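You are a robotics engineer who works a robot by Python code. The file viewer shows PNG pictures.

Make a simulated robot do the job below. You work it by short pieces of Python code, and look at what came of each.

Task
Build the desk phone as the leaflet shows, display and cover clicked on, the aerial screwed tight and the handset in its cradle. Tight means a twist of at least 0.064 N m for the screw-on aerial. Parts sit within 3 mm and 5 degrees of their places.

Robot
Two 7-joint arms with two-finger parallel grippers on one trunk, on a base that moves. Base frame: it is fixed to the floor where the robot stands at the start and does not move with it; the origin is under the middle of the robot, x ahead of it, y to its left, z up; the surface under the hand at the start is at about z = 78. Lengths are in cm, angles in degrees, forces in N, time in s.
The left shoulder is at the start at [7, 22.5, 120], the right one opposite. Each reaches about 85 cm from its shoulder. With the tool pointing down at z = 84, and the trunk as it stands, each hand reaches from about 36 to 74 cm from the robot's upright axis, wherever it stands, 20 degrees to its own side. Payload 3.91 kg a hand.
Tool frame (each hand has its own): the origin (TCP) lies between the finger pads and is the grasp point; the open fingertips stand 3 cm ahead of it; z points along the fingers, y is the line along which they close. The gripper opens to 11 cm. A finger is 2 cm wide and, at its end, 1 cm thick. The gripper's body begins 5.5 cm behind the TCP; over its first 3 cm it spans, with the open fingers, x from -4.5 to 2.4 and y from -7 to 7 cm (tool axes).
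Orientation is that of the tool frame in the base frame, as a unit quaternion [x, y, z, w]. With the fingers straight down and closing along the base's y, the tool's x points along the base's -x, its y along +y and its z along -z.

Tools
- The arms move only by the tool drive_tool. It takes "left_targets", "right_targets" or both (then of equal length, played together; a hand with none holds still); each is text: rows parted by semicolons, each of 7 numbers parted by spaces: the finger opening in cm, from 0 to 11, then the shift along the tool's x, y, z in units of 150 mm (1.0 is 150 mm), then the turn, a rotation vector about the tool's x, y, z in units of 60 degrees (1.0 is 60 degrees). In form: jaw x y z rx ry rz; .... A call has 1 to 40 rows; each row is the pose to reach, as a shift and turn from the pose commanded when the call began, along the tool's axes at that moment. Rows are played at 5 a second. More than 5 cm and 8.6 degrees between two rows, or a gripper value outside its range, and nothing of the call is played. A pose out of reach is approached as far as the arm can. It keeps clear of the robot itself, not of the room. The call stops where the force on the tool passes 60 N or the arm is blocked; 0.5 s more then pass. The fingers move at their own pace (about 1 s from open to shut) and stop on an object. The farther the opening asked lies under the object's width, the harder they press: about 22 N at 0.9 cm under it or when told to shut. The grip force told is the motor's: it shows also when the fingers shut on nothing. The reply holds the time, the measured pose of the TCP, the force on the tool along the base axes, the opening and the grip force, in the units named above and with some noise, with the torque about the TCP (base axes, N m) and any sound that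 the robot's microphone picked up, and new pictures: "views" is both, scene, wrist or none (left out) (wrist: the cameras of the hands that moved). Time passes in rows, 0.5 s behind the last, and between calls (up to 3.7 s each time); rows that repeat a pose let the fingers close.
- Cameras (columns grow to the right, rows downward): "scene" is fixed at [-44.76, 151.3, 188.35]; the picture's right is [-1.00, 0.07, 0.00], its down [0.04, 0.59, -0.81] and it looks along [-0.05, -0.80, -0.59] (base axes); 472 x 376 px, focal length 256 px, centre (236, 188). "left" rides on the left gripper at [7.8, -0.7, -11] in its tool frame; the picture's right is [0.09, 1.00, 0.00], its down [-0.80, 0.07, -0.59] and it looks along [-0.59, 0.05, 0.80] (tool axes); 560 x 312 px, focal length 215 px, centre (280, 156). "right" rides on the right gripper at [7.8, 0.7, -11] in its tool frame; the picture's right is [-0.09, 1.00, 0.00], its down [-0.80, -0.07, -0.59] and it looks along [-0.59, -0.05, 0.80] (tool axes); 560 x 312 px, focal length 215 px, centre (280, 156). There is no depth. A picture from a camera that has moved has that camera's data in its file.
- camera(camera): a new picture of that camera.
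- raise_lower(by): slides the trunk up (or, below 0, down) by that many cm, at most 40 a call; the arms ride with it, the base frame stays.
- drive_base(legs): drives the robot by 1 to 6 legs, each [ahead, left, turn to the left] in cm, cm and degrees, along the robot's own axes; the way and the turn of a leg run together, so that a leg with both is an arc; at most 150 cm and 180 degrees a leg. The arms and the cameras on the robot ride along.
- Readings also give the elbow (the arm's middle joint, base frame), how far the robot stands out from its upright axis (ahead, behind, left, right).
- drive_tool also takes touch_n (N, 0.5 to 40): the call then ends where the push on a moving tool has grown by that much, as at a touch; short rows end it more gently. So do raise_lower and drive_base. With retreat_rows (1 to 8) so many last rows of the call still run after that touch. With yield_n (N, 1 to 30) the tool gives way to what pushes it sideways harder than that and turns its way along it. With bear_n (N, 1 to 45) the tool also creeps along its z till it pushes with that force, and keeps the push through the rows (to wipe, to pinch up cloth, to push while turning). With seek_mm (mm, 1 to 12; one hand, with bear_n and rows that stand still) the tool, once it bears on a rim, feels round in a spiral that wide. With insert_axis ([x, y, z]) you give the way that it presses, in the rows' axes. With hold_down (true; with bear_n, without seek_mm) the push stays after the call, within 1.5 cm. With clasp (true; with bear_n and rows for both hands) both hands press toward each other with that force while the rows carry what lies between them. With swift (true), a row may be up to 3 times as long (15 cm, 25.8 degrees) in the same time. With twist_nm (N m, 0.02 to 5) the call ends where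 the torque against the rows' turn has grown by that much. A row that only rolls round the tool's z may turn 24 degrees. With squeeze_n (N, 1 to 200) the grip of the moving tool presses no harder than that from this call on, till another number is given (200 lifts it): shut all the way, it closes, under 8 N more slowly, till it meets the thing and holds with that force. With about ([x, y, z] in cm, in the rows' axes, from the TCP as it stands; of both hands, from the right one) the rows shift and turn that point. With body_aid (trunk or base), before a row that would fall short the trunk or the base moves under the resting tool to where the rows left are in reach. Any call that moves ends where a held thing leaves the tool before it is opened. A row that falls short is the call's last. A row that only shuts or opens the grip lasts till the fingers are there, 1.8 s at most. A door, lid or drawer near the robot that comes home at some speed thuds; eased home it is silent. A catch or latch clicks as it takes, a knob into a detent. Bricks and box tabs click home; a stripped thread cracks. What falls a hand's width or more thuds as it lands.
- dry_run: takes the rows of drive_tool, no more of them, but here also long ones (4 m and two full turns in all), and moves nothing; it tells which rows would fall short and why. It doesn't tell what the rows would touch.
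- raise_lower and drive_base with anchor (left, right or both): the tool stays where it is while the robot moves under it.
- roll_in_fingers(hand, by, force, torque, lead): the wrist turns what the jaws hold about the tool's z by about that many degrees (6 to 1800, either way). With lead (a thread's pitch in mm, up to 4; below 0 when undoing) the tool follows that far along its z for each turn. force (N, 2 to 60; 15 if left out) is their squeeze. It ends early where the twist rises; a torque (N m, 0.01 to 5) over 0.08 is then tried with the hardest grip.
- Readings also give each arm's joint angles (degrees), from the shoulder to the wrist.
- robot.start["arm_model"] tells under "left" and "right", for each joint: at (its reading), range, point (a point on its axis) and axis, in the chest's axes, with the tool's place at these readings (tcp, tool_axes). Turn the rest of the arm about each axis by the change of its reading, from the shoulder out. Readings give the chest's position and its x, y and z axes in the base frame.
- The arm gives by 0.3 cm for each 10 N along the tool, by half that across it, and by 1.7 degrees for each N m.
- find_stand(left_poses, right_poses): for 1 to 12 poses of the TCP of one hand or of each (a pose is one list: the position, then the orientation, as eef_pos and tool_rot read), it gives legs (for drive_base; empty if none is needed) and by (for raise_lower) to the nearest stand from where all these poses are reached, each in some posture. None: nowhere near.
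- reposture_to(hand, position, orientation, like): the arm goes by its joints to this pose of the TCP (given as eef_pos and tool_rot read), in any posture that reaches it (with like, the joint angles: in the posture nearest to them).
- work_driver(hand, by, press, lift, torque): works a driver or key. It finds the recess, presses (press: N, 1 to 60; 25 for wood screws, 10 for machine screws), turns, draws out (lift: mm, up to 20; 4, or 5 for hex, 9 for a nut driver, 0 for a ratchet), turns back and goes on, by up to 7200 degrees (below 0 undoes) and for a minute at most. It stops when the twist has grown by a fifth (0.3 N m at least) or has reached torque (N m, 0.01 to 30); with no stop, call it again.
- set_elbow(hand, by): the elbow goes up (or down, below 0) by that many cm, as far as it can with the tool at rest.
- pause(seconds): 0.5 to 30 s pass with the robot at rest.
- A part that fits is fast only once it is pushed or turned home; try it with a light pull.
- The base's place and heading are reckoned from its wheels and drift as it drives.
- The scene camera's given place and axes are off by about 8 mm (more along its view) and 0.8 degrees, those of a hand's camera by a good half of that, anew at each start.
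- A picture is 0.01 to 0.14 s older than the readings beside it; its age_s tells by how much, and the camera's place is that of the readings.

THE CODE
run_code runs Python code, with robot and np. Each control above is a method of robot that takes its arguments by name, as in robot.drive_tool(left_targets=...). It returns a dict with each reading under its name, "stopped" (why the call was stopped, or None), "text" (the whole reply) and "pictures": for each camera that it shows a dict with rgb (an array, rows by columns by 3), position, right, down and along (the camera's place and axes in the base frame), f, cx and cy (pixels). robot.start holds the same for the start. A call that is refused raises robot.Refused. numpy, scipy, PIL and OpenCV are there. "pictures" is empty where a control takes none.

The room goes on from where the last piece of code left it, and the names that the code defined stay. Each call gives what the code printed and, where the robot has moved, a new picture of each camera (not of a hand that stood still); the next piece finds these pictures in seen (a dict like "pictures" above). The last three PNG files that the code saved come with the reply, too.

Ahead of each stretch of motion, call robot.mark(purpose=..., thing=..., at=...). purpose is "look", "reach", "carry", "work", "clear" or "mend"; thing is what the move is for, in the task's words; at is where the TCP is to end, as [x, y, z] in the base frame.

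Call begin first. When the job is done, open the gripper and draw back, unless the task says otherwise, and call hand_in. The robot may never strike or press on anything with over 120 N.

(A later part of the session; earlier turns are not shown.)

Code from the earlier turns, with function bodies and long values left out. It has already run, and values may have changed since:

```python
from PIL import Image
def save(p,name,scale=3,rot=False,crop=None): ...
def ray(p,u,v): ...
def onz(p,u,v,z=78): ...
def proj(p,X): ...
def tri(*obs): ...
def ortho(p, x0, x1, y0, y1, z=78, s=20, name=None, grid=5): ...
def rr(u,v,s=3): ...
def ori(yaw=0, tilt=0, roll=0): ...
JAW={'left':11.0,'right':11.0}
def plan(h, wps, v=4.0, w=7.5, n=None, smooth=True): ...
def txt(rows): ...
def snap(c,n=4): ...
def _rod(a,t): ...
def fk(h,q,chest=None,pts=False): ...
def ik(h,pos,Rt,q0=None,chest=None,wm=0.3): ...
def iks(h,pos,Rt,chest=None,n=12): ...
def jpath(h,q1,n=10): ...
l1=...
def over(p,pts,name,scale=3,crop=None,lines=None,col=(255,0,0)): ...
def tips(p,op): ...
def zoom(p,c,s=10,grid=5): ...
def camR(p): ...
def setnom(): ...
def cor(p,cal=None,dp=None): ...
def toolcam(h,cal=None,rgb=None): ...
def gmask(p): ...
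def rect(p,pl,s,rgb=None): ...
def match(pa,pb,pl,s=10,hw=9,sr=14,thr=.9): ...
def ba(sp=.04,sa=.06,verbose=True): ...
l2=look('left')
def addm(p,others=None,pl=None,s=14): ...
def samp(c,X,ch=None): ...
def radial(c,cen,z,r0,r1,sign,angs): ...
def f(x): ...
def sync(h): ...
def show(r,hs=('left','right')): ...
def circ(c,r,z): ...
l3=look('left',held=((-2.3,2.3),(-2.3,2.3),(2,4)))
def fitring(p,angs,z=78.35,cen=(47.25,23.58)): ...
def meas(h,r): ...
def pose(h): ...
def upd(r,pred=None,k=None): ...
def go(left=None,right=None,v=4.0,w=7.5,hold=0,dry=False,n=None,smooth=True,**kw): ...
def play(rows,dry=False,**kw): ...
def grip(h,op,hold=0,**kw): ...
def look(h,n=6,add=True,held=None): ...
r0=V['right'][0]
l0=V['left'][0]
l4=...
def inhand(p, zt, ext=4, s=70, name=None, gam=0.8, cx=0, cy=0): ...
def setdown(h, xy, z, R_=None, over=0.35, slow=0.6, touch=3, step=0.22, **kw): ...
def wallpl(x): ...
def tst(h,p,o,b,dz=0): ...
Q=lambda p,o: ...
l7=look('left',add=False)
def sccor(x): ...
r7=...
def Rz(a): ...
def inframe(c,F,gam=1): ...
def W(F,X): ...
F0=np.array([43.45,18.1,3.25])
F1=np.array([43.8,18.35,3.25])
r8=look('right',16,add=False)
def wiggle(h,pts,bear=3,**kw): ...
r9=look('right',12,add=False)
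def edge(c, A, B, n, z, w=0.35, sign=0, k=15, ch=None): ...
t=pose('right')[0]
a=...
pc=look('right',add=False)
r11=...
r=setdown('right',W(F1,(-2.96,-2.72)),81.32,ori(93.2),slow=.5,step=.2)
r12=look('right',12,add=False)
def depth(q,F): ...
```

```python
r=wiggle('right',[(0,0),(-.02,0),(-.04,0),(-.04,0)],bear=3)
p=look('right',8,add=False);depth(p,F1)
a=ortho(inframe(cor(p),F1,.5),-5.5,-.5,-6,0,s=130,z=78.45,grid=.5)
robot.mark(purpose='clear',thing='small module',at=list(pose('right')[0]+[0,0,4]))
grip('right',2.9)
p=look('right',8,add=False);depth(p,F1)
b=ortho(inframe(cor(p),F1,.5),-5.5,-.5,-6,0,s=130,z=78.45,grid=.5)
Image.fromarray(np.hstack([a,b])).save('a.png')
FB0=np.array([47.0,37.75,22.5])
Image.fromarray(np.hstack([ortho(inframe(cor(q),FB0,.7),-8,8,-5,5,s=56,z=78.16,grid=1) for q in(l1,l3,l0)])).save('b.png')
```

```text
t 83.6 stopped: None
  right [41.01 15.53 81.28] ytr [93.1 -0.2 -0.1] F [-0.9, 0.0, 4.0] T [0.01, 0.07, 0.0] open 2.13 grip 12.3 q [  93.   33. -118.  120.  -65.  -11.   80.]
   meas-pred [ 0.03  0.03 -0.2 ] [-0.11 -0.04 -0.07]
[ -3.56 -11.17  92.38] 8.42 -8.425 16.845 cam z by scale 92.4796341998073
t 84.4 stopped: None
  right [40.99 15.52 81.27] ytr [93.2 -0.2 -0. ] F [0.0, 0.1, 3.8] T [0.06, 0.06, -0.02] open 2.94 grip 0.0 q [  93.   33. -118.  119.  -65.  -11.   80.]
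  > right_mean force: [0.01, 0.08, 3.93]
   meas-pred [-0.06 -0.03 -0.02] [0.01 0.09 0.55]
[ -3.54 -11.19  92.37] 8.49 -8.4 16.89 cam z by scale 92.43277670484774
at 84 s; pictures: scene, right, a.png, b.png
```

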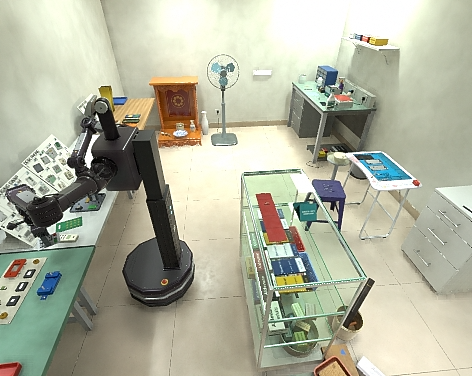

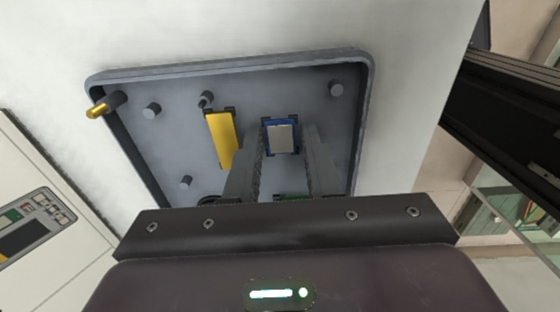

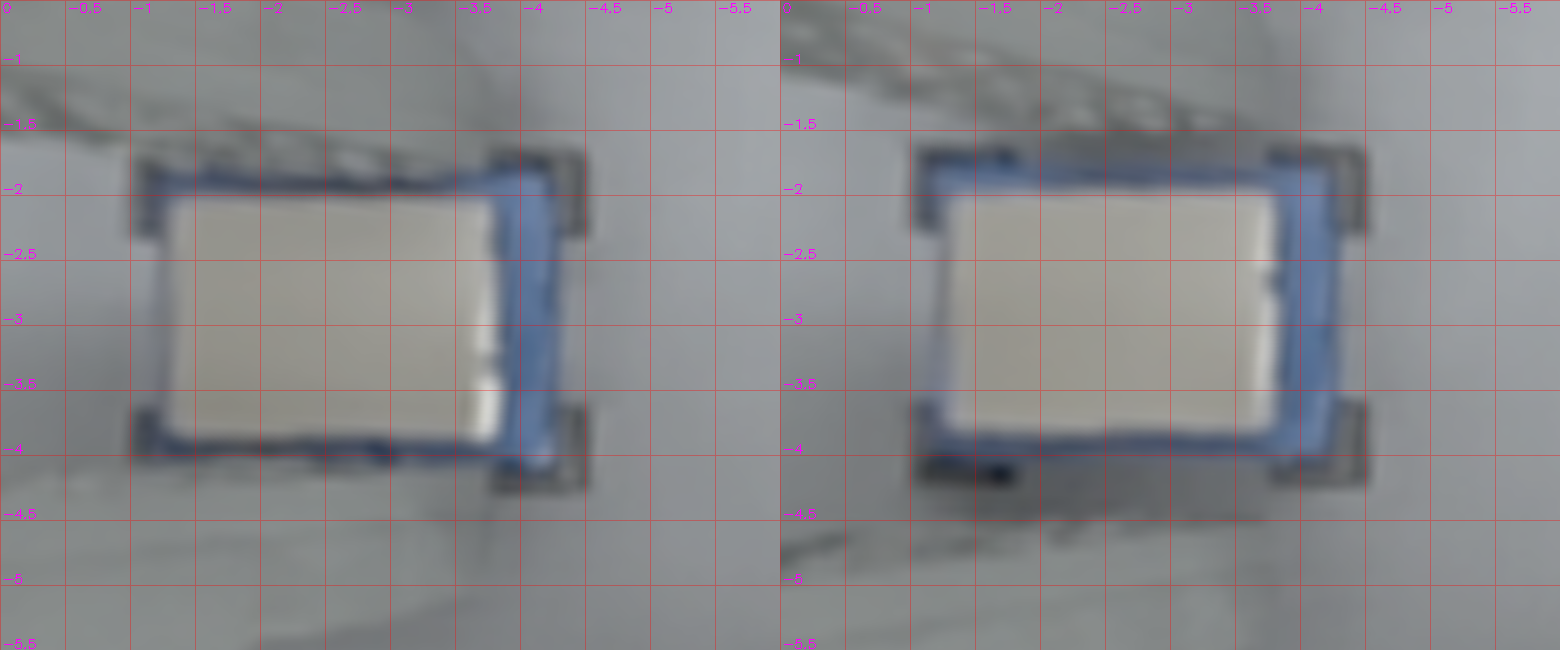

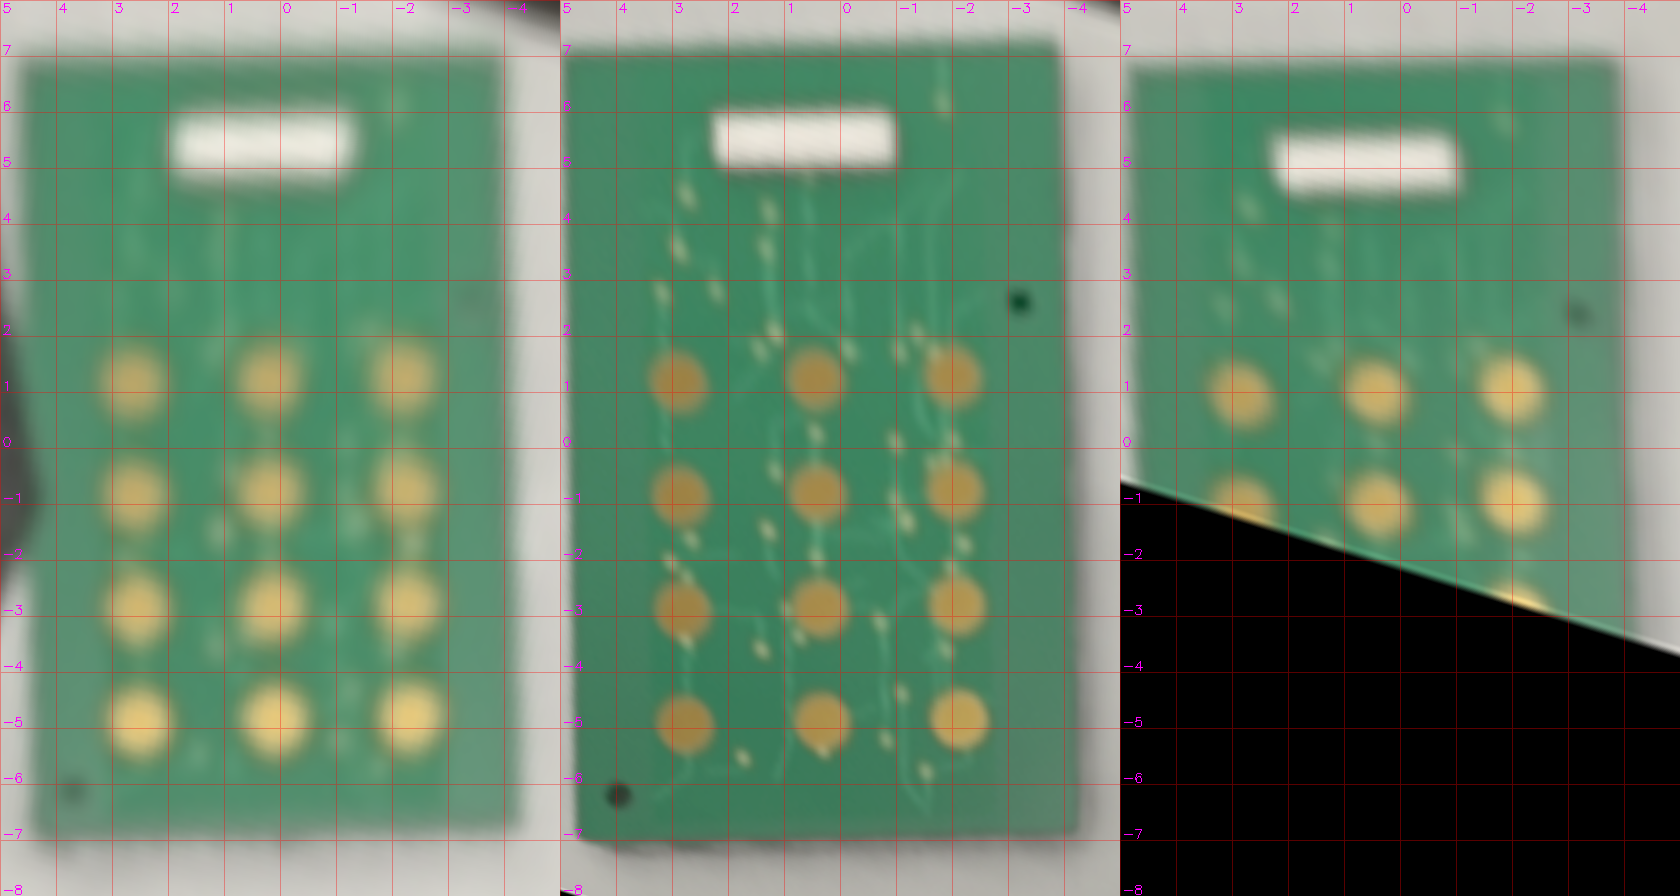

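```python
t=pose('right')[0];FB1=np.array([47.15,38.0,23.4])
a=dict(right=[((t[0],t[1],84.5),),((42,19,87),ori(85),4),((46.7,36,87),ori(28),10.3),((47.15,38.0,85.5),ori(23.4),10.3)],w=8)
if go(**a,dry=True):
    robot.mark(purpose='reach',thing='circuit board',at=[47.15,38.0,81.3])
    go(**a)
    r13=look('right',add=False);save(r13,'a.png',3,True)
    Image.fromarray(np.hstack([ortho(inframe(cor(q),F,.7),-8,8,-5,5,s=70,z=78.58,grid=1) for q,F in((r13,FB1),(l3,FB1-[.35,.25,0]))])).save('b.png')
```

```text
12 rows: every row is in reach
t 87.2 stopped: None
  right [47.11 38.01 85.49] ytr [23.4  0.  -0. ] F [0.2, 0.6, 0.1] T [0.02, 0.01, 0.02] open 10.29 grip 0.0 q [  93.   -8. -108.   80.  -72.    6.  156.]
   meas-pred [-0.12  0.02 -0.02] [-0.08 -0.05  0.09]
at 87 s; pictures: scene, right, a.png, b.png
```

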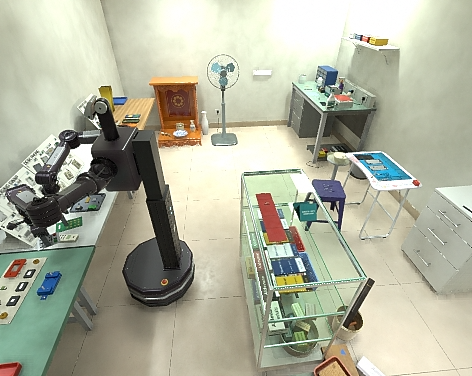

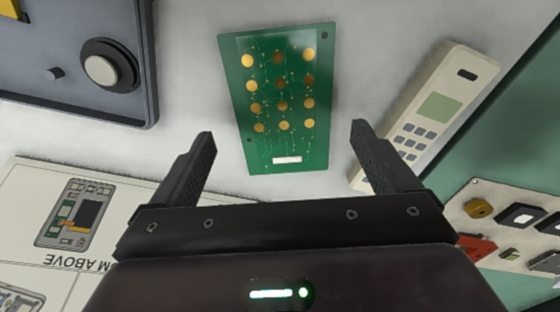

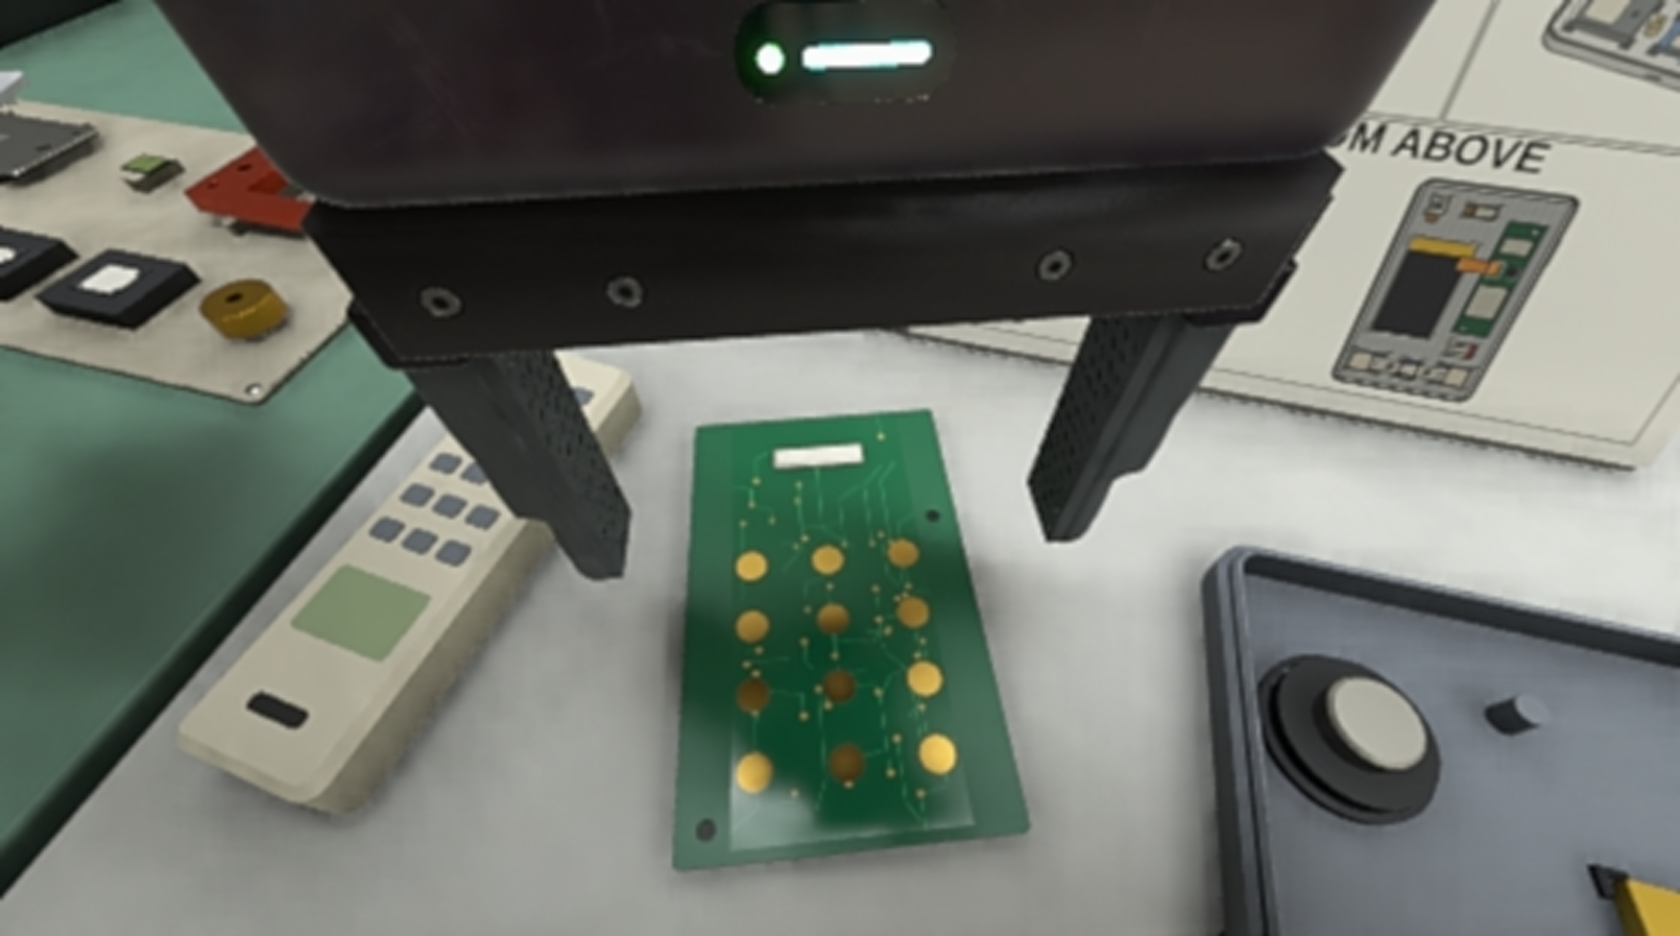

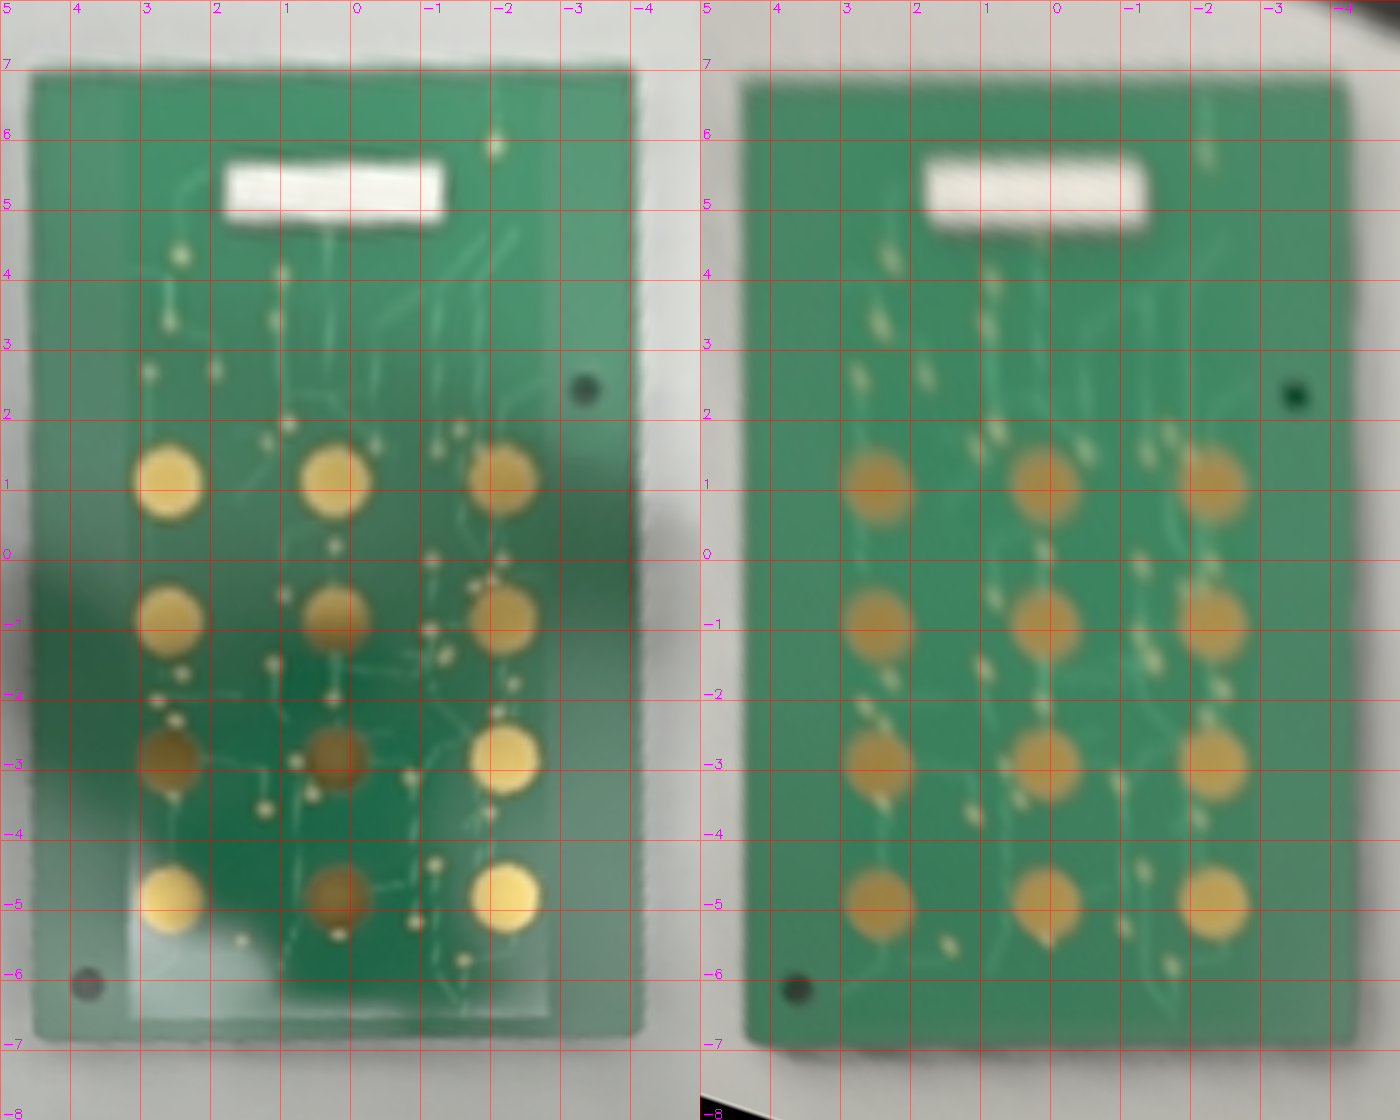

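```python
JAW['right']=9.8
r=setdown('right',W(FB1,(0.08,0.2)),81.34,ori(23.8),over=0,slow=.4,step=.2)
r=grip('right',0,squeeze_n=14)
gb=pose('right');pb0=look('right',add=False)
im=[inhand(pb0,2.78,7.5,55)]
if 8.3<r['right_opening']<8.9:
    robot.mark(purpose='carry',thing='circuit board',at=list(W(F1,(-.6,-2.72,82.3))))
    t=gb[0]
    go(right=[((t[0],t[1],84.5),),((46.5,34,86.5),ori(21)),(W(F1,(-.6,-.5,86.5)),ori(4)),(W(F1,(-.6,-2.72,84.6)),ori(3.25))],v=3)
    r14=look('right',add=False);save(r14,'a.png',3,True);im.append(inhand(r14,2.78,7.5,55))
Image.fromarray(np.hstack(im)).save('b.png')
```

```text
t 89.9 stopped: None
  right [47.15 38.21 81.34] ytr [23.9  0.   0.1] F [-1.4, 0.4, -0.2] T [-0.03, 0.01, 0.0] open 9.77 grip 0.1 q [  89.  -10. -112.   77.  -68.    4.  154.]
   meas-pred [ 0.01 -0.01 -0.  ] [0.24 0.05 0.23]
t 90.9 stopped: None
  right [47.11 38.18 81.35] ytr [23.9 -0.   0.1] F [0.6, -0.5, 1.8] T [-0.04, -0.03, 0.0] open 8.73 grip 13.1 q [  89.  -10. -112.   77.  -68.    4.  154.]
  > right_mean force: [-0.17, -0.09, 0.6]
   meas-pred [-0.11 -0.09  0.04] [-0.03  0.12  0.17]
t 93.7 stopped: None
  right [43.33 15.57 84.57] ytr [3.3 0.  0.1] F [0.6, 0.2, -0.8] T [0.01, 0.01, 0.04] open 8.73 grip 12.4 q [  94.   35. -113.  119.  -70.   -6.  168.]
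   meas-pred [-0.09 -0.1  -0.08] [ 0.15 -0.1   0.18]
at 94 s; pictures: scene, right, a.png, b.png
```

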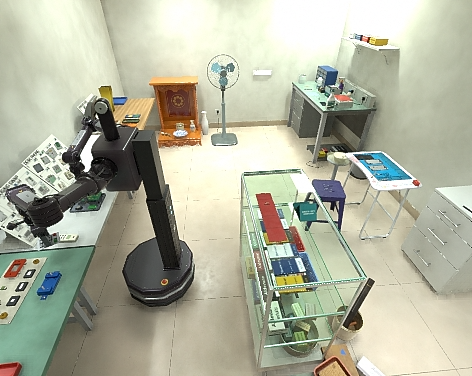

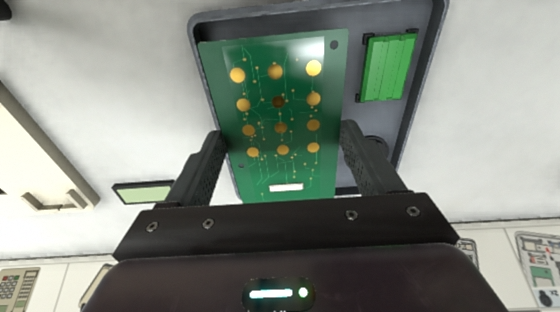

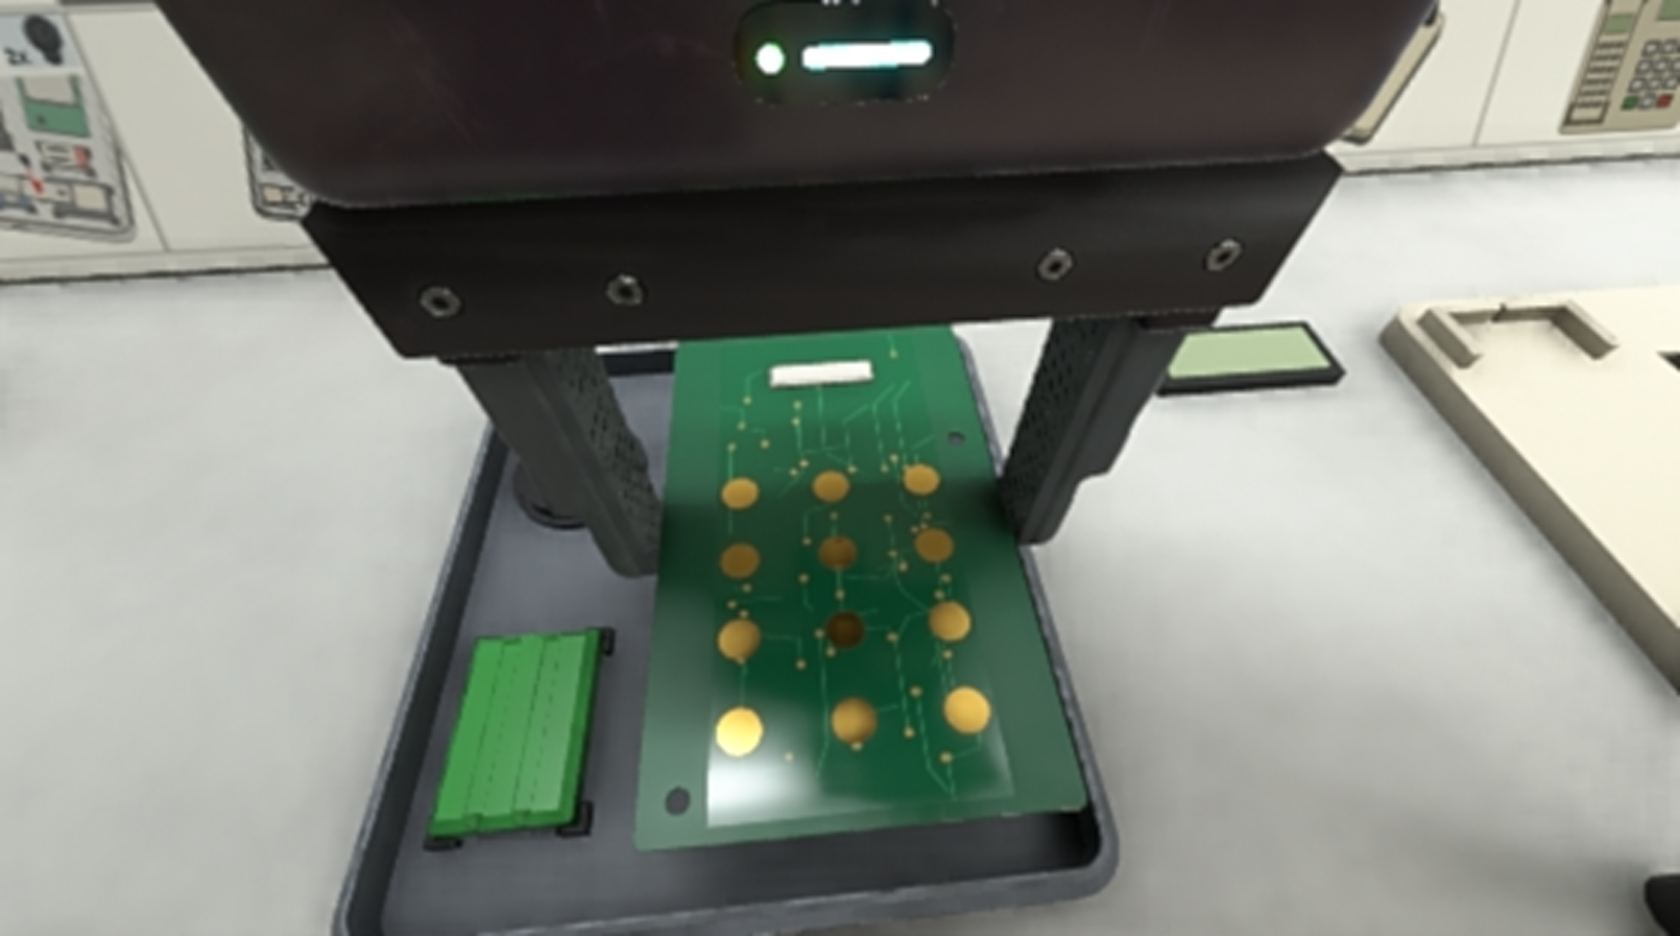

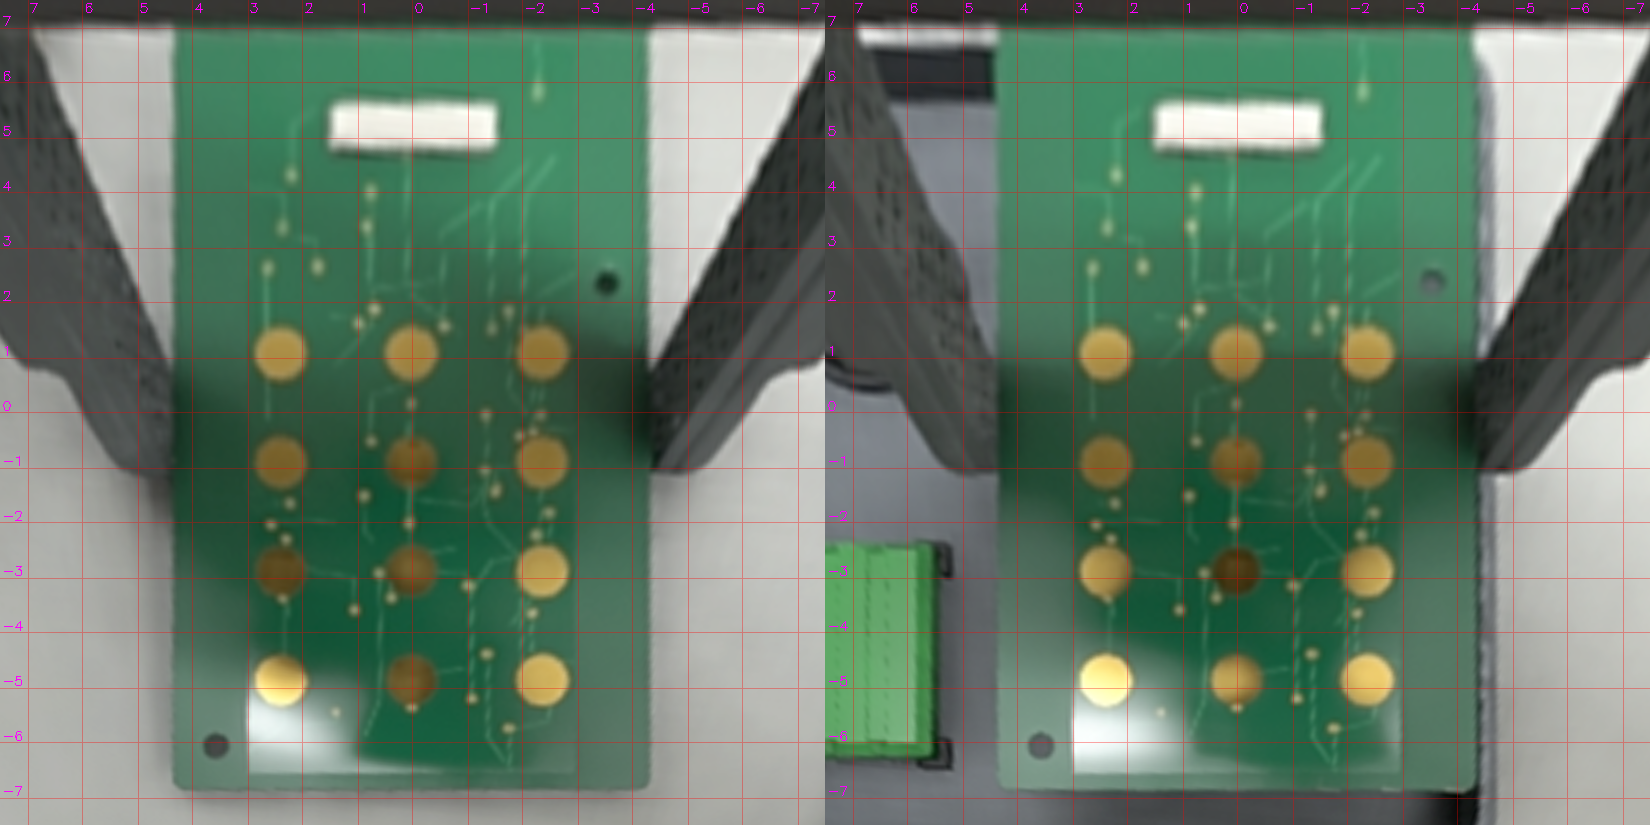

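```python
def walls(q,F,segs):
    c=inframe(cor(q),F);out={}
    for k,(a,b) in segs.items():
        if k=='top': out[k]=8.5+edge(c,(8.5,a),(8.5,b),(1,0),78.25,sign=-1)
        if k=='bot': out[k]=-8.45+edge(c,(-8.45,a),(-8.45,b),(1,0),78.25,sign=1)
        if k.startswith('left'): out[k]=7.9+edge(c,(a,7.9),(b,7.9),(0,1),78.25,sign=-1)
        if k.startswith('right'): out[k]=-8+edge(c,(a,-8),(b,-8),(0,1),78.25,sign=1)
    print({k:round(float(v),3) for k,v in out.items()})
walls(r14,F1,dict(top=(3,6.5),left1=(-7,-4.5),left2=(-3.5,-1),left3=(-.5,2.5)))
walls(r13,F1,dict(top=(1,6.5)))
walls(l3,F0,dict(top=(-5,0),right1=(-3,0),right2=(3,6)))
walls(l2,F0,dict(right1=(-6,-3),right2=(-2,1)))
walls(r0,F0,dict(top=(-4,4),left1=(-6,-3),left2=(0,6)))
Image.fromarray(np.hstack([ortho(inframe(cor(q),F,.55),-10,10,0,9.5,s=58,z=78.35,grid=1) for q,F in((r14,F1),(l1,F0),(r11,F1))])).save('a.png')
Image.fromarray(np.vstack([np.hstack([ortho(inframe(cor(q),F,.55),u-1,u+1,v-1,v+1,s=130,z=79.25,grid=.5) for q,F in((r7,F1),(r8,F1),(r11,F1),(r12,F1),(l3,F0),(l2,F0))]) for u,v in((1.8,-6.3),(-6.7,.85),(-6.7,-6.3),(5.6,-5.8))])).save('b.png')
```

```text
{'top': 8.63, 'left1': 8.02, 'left2': 8.03, 'left3': 8.04}
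{'top': 8.55}
{'top': 8.56, 'right1': -8.075, 'right2': -8.055}
{'right1': -8.025, 'right2': -8.025}
{'top': 8.58, 'left1': 8.005, 'left2': 8.06}
at 94 s; pictures: a.png, b.png
```

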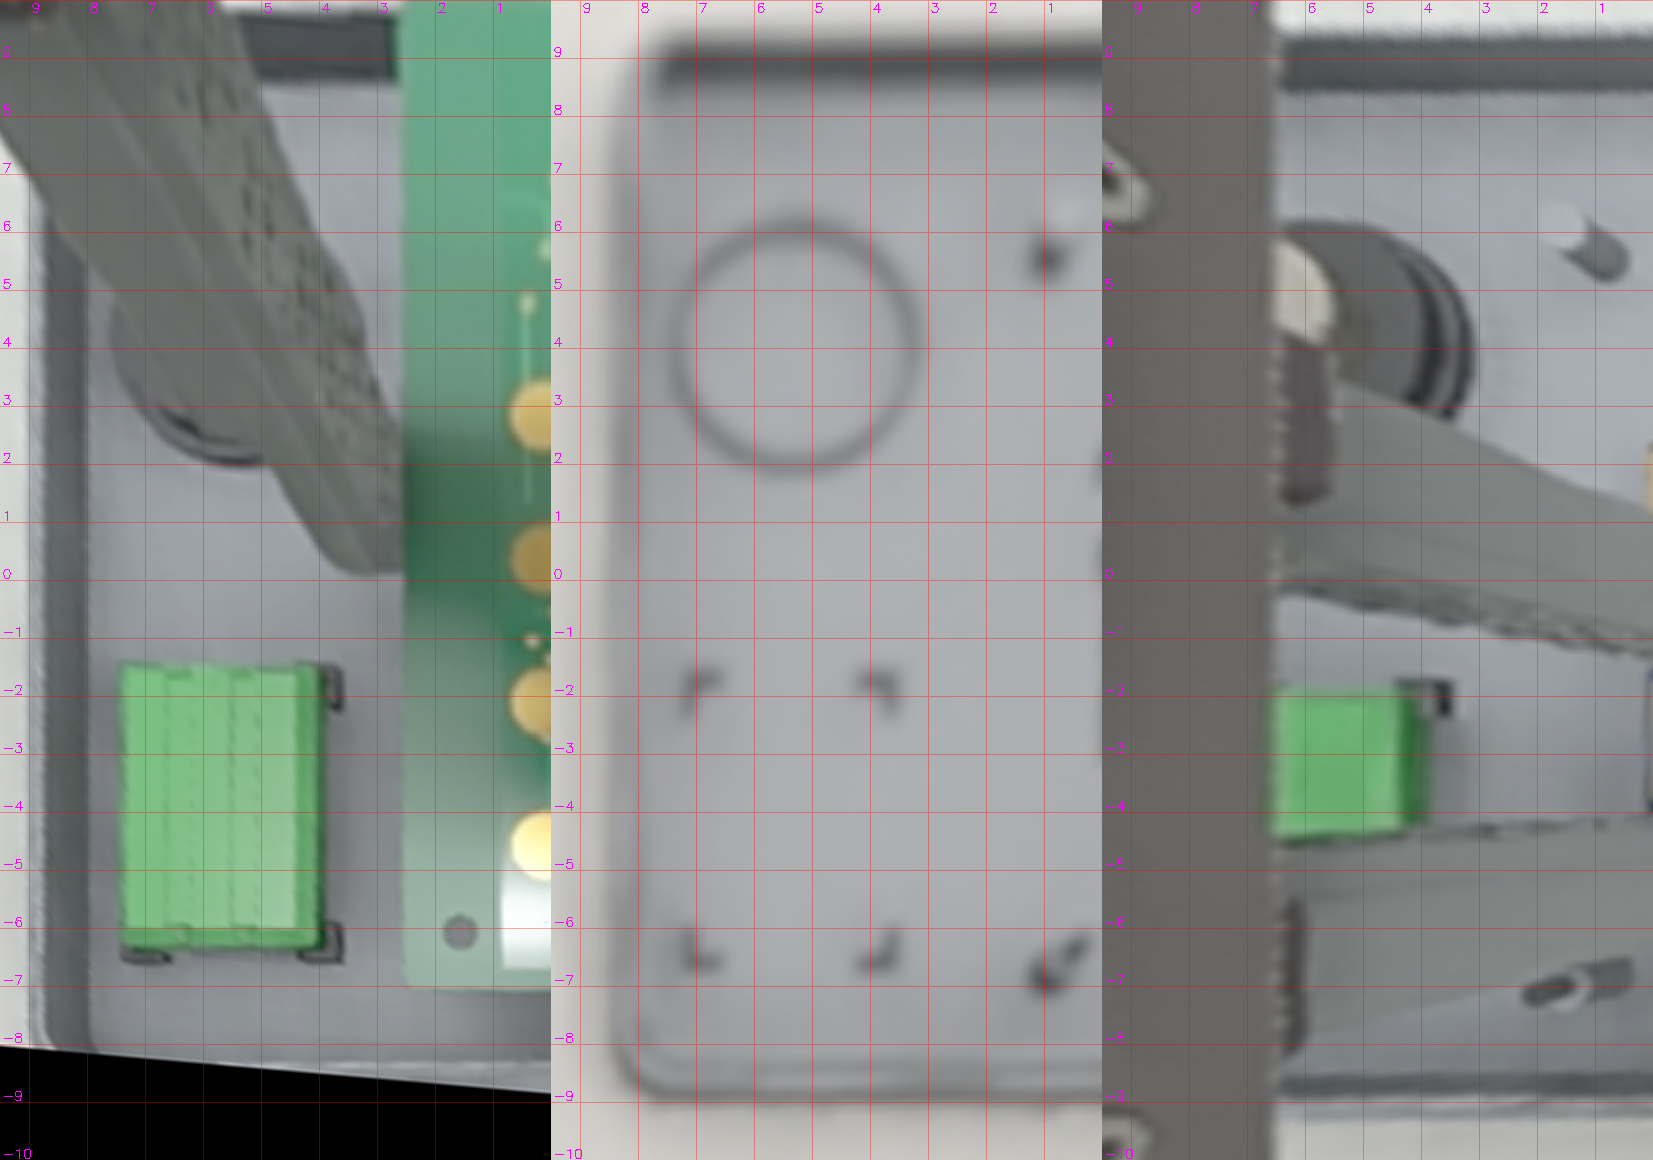

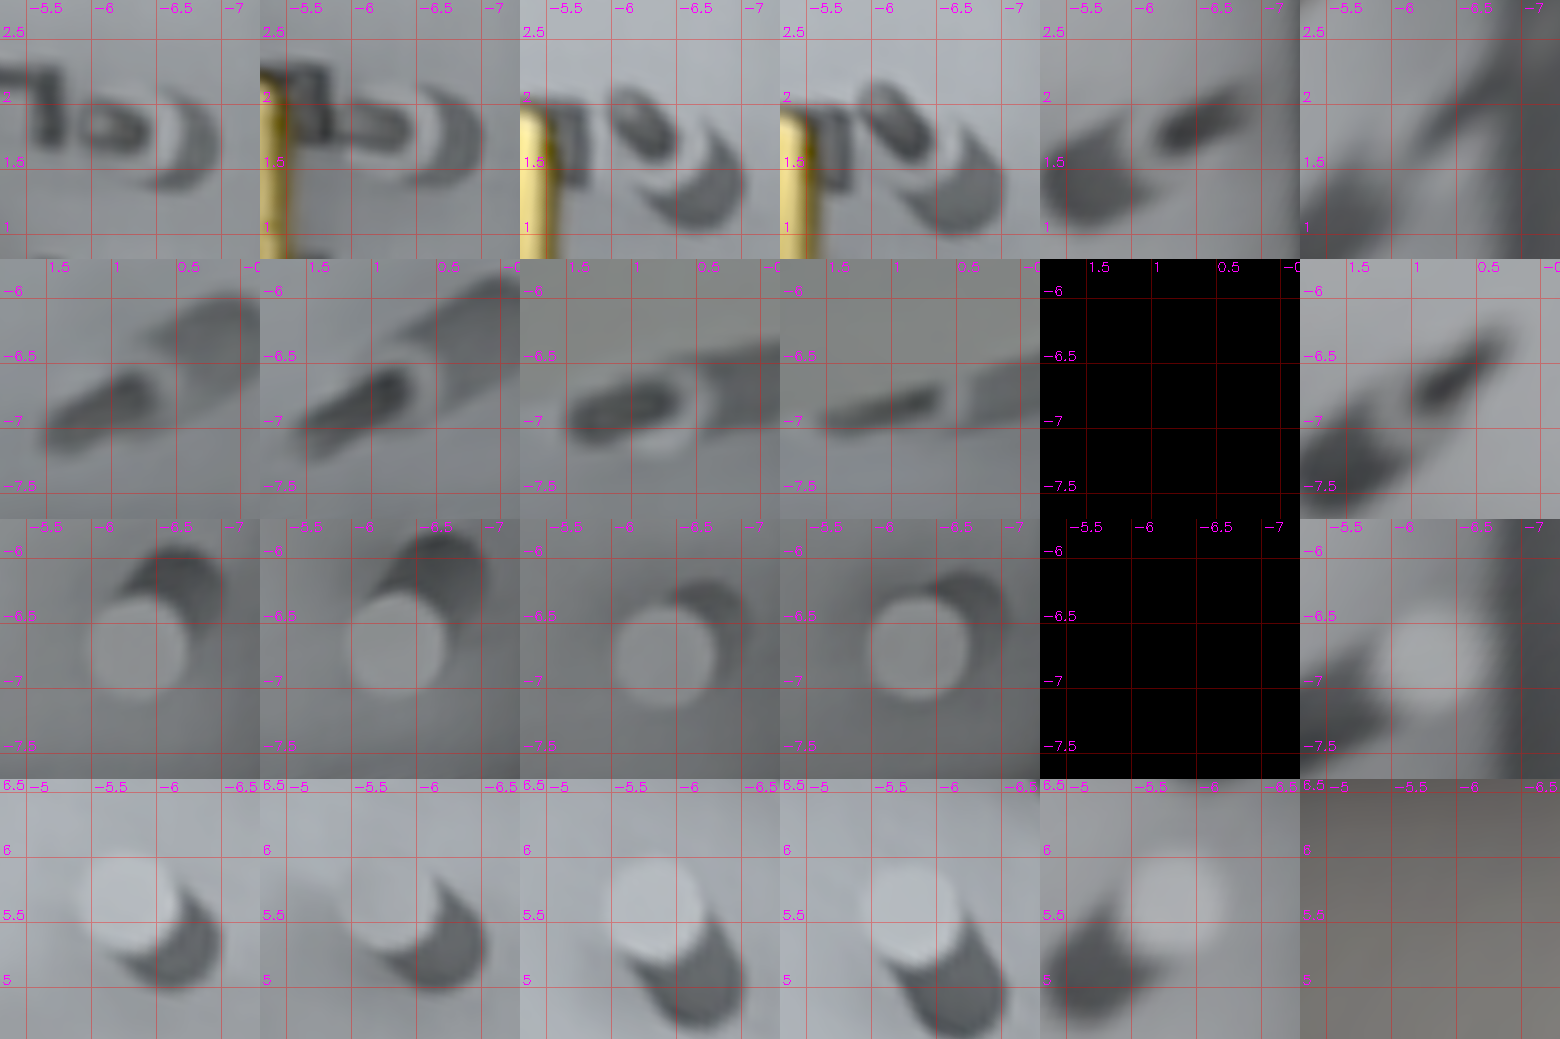

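```python
go(right=[(W(F1,(-.6,-2.755,83.1)),ori(3.35))],v=1)
r15=look('right',12,add=False)
walls(r15,F1,dict(top=(3,6.),left1=(-7,-4.5),left2=(-3.5,-1),left3=(-.5,1.5)))
def holes(p,z=2.9): return np.hstack([inhand(p,z,.9,300,gam=.55,cx=cx,cy=cy) for cx,cy in((-6.04,3.6),(2.45,-3.56))])
Image.fromarray(holes(r15)).save('a.png')
```

```text
t 94.5 stopped: None
  right [43.34 15.58 83.07] ytr [3.4 0.  0.1] F [-0.4, 0.0, -0.8] T [-0.03, 0.02, 0.02] open 8.73 grip 12.8 q [  93.   35. -114.  117.  -69.   -8.  167.]
   meas-pred [-0.05  0.03 -0.09] [ 0.19 -0.12  0.04]
{'top': 8.445, 'left1': 7.915, 'left2': 7.925, 'left3': 7.935}
at 95 s; pictures: scene, right, a.png
```

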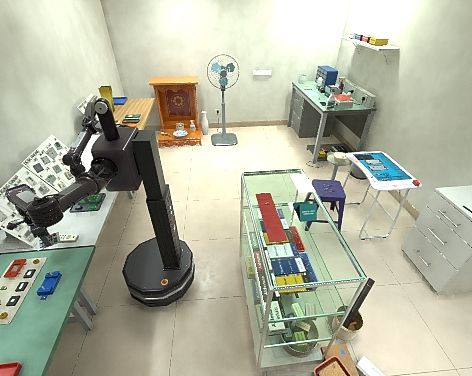

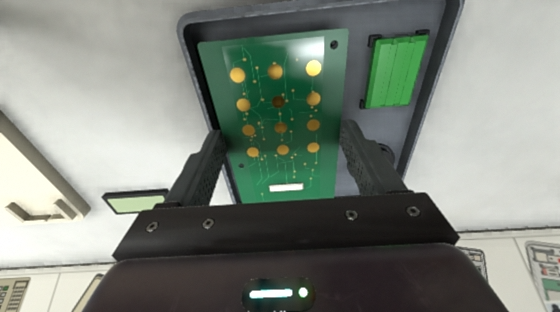

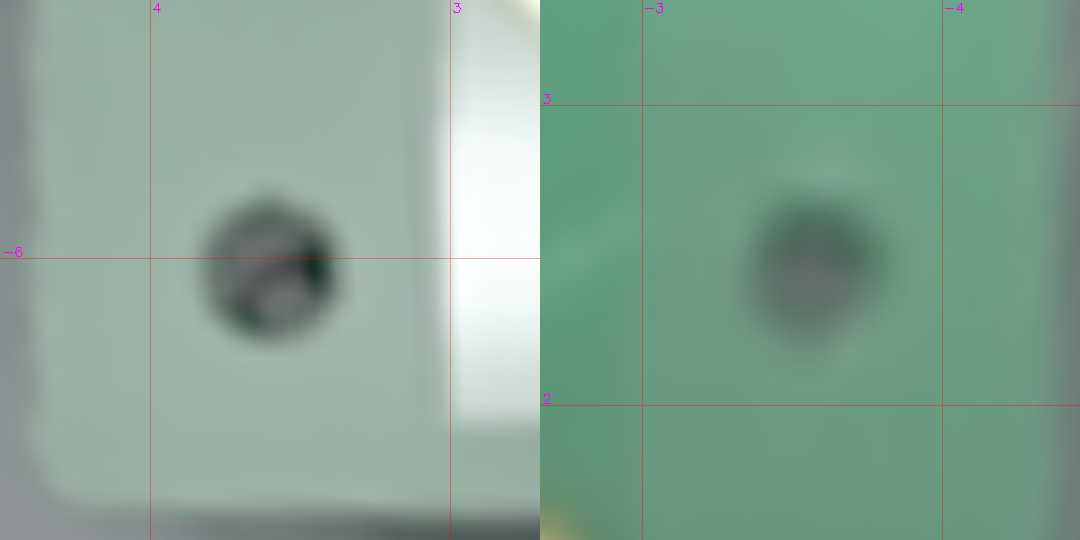

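```python
q=robot.camera(camera='right')['pictures']['right'];print({k:v for k,v in q.items() if k!='rgb'})
r15b=look('right',12,add=False)
walls(r15b,F1,dict(top=(3,6.),left1=(-7,-4.5),left2=(-3.5,-1),left3=(-.5,1.5)))
Image.fromarray(holes(r15b)).save('a.png')
Image.fromarray(np.hstack([ortho(inframe(cor(q),F,.55),-10,10,-9.5,9.5,s=45,z=78.35,grid=1) for q,F in((r14,F1),(r15b,F1))])).save('b.png')
```

```text
{'position': array([35.5 , 15.9 , 94.03]), 'right': array([0.03, 1.  , 0.  ]), 'down': array([ 0.8 , -0.02,  0.6 ]), 'along': array([ 0.6 , -0.02, -0.8 ]), 'f': 214.8, 'cx': 280.0, 'cy': 156.0, 'age_s': 0.103}
{'top': 8.445, 'left1': 7.915, 'left2': 7.925, 'left3': 7.935}
at 95 s; pictures: a.png, b.png
```

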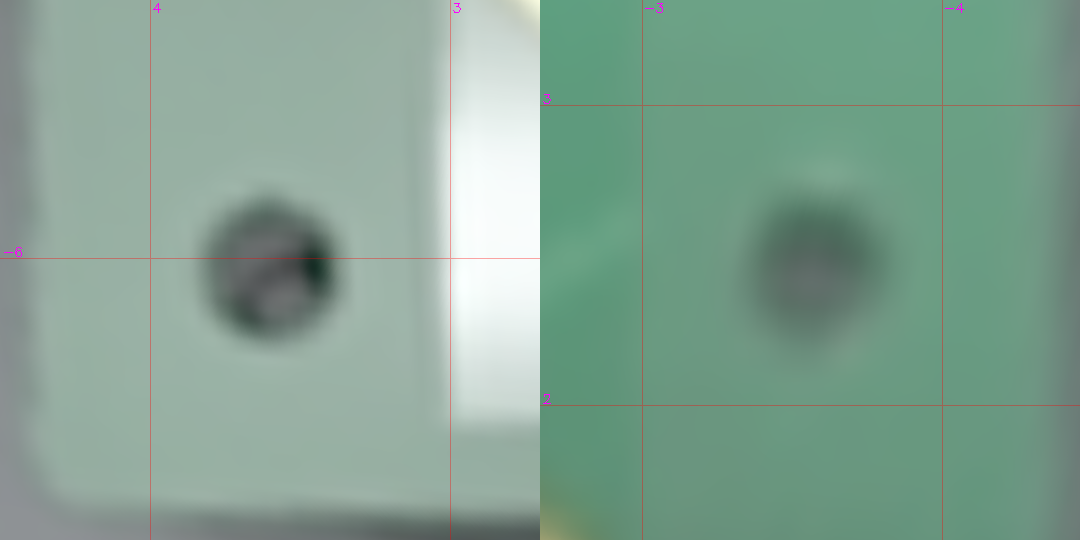

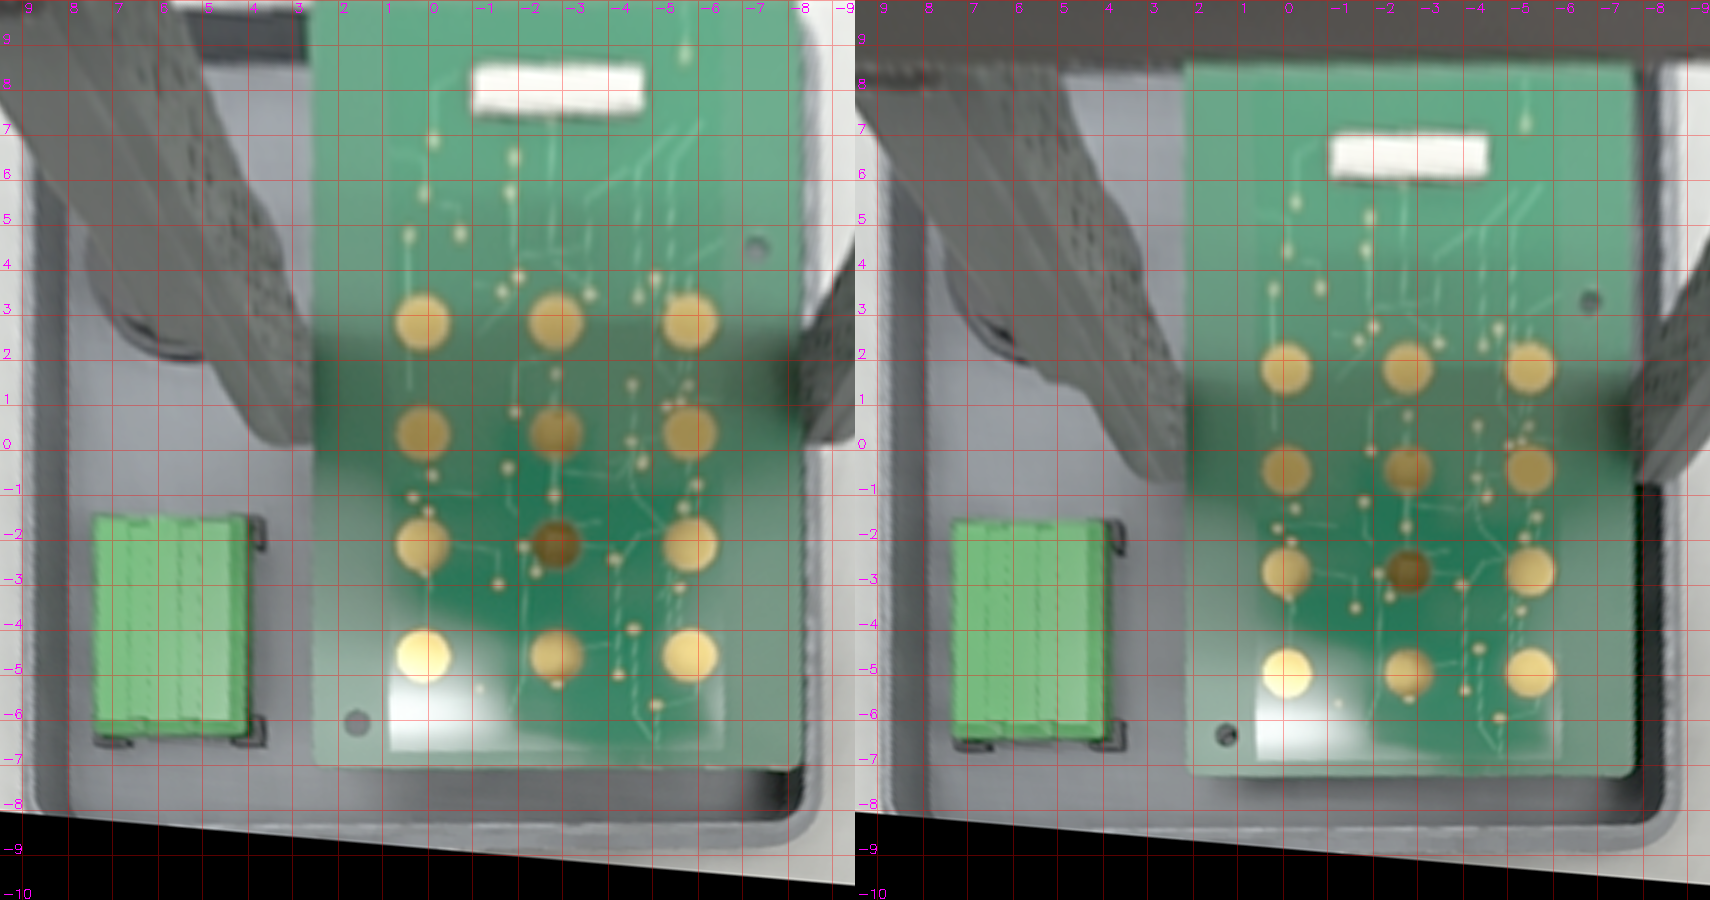

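```python
r=go(right=[(W(F1,(-.66,-2.75,83.0)),ori(3.35)),(W(F1,(-.66,-2.75,82.1)),)],v=.17,smooth=False,touch_n=2.5)
r16=look('right',12,add=False)
walls(r16,F1,dict(left1=(-7,-4.5),left2=(-3.5,-1),left3=(-.5,1.)))
Image.fromarray(holes(r16)).save('a.png');save(r16,'b.png',3,True)
```

```text
t 96.3 stopped: stopped in row 7 (right hand): the force on the tool changed by as much as was asked; the commanded pose now lies on the row's line, as far along as the tool got
  right [43.31 15.59 82.6 ] ytr [3.4 0.  0.1] F [-0.7, -0.4, -1.0] T [0.02, 0.05, 0.01] open 8.73 grip 12.4 q [  92.   35. -114.  117.  -69.   -9.  167.]
  > stopped in row 7 (right hand): the force on the tool changed by as much as was asked; the commanded pose now lies on the row's line, as far along as the tool got
   meas-pred [ 0.05  0.07 -0.  ] [ 0.21 -0.06  0.08]
{'left1': 7.975, 'left2': 7.98, 'left3': 7.985}
at 96 s; pictures: scene, right, a.png, b.png
```

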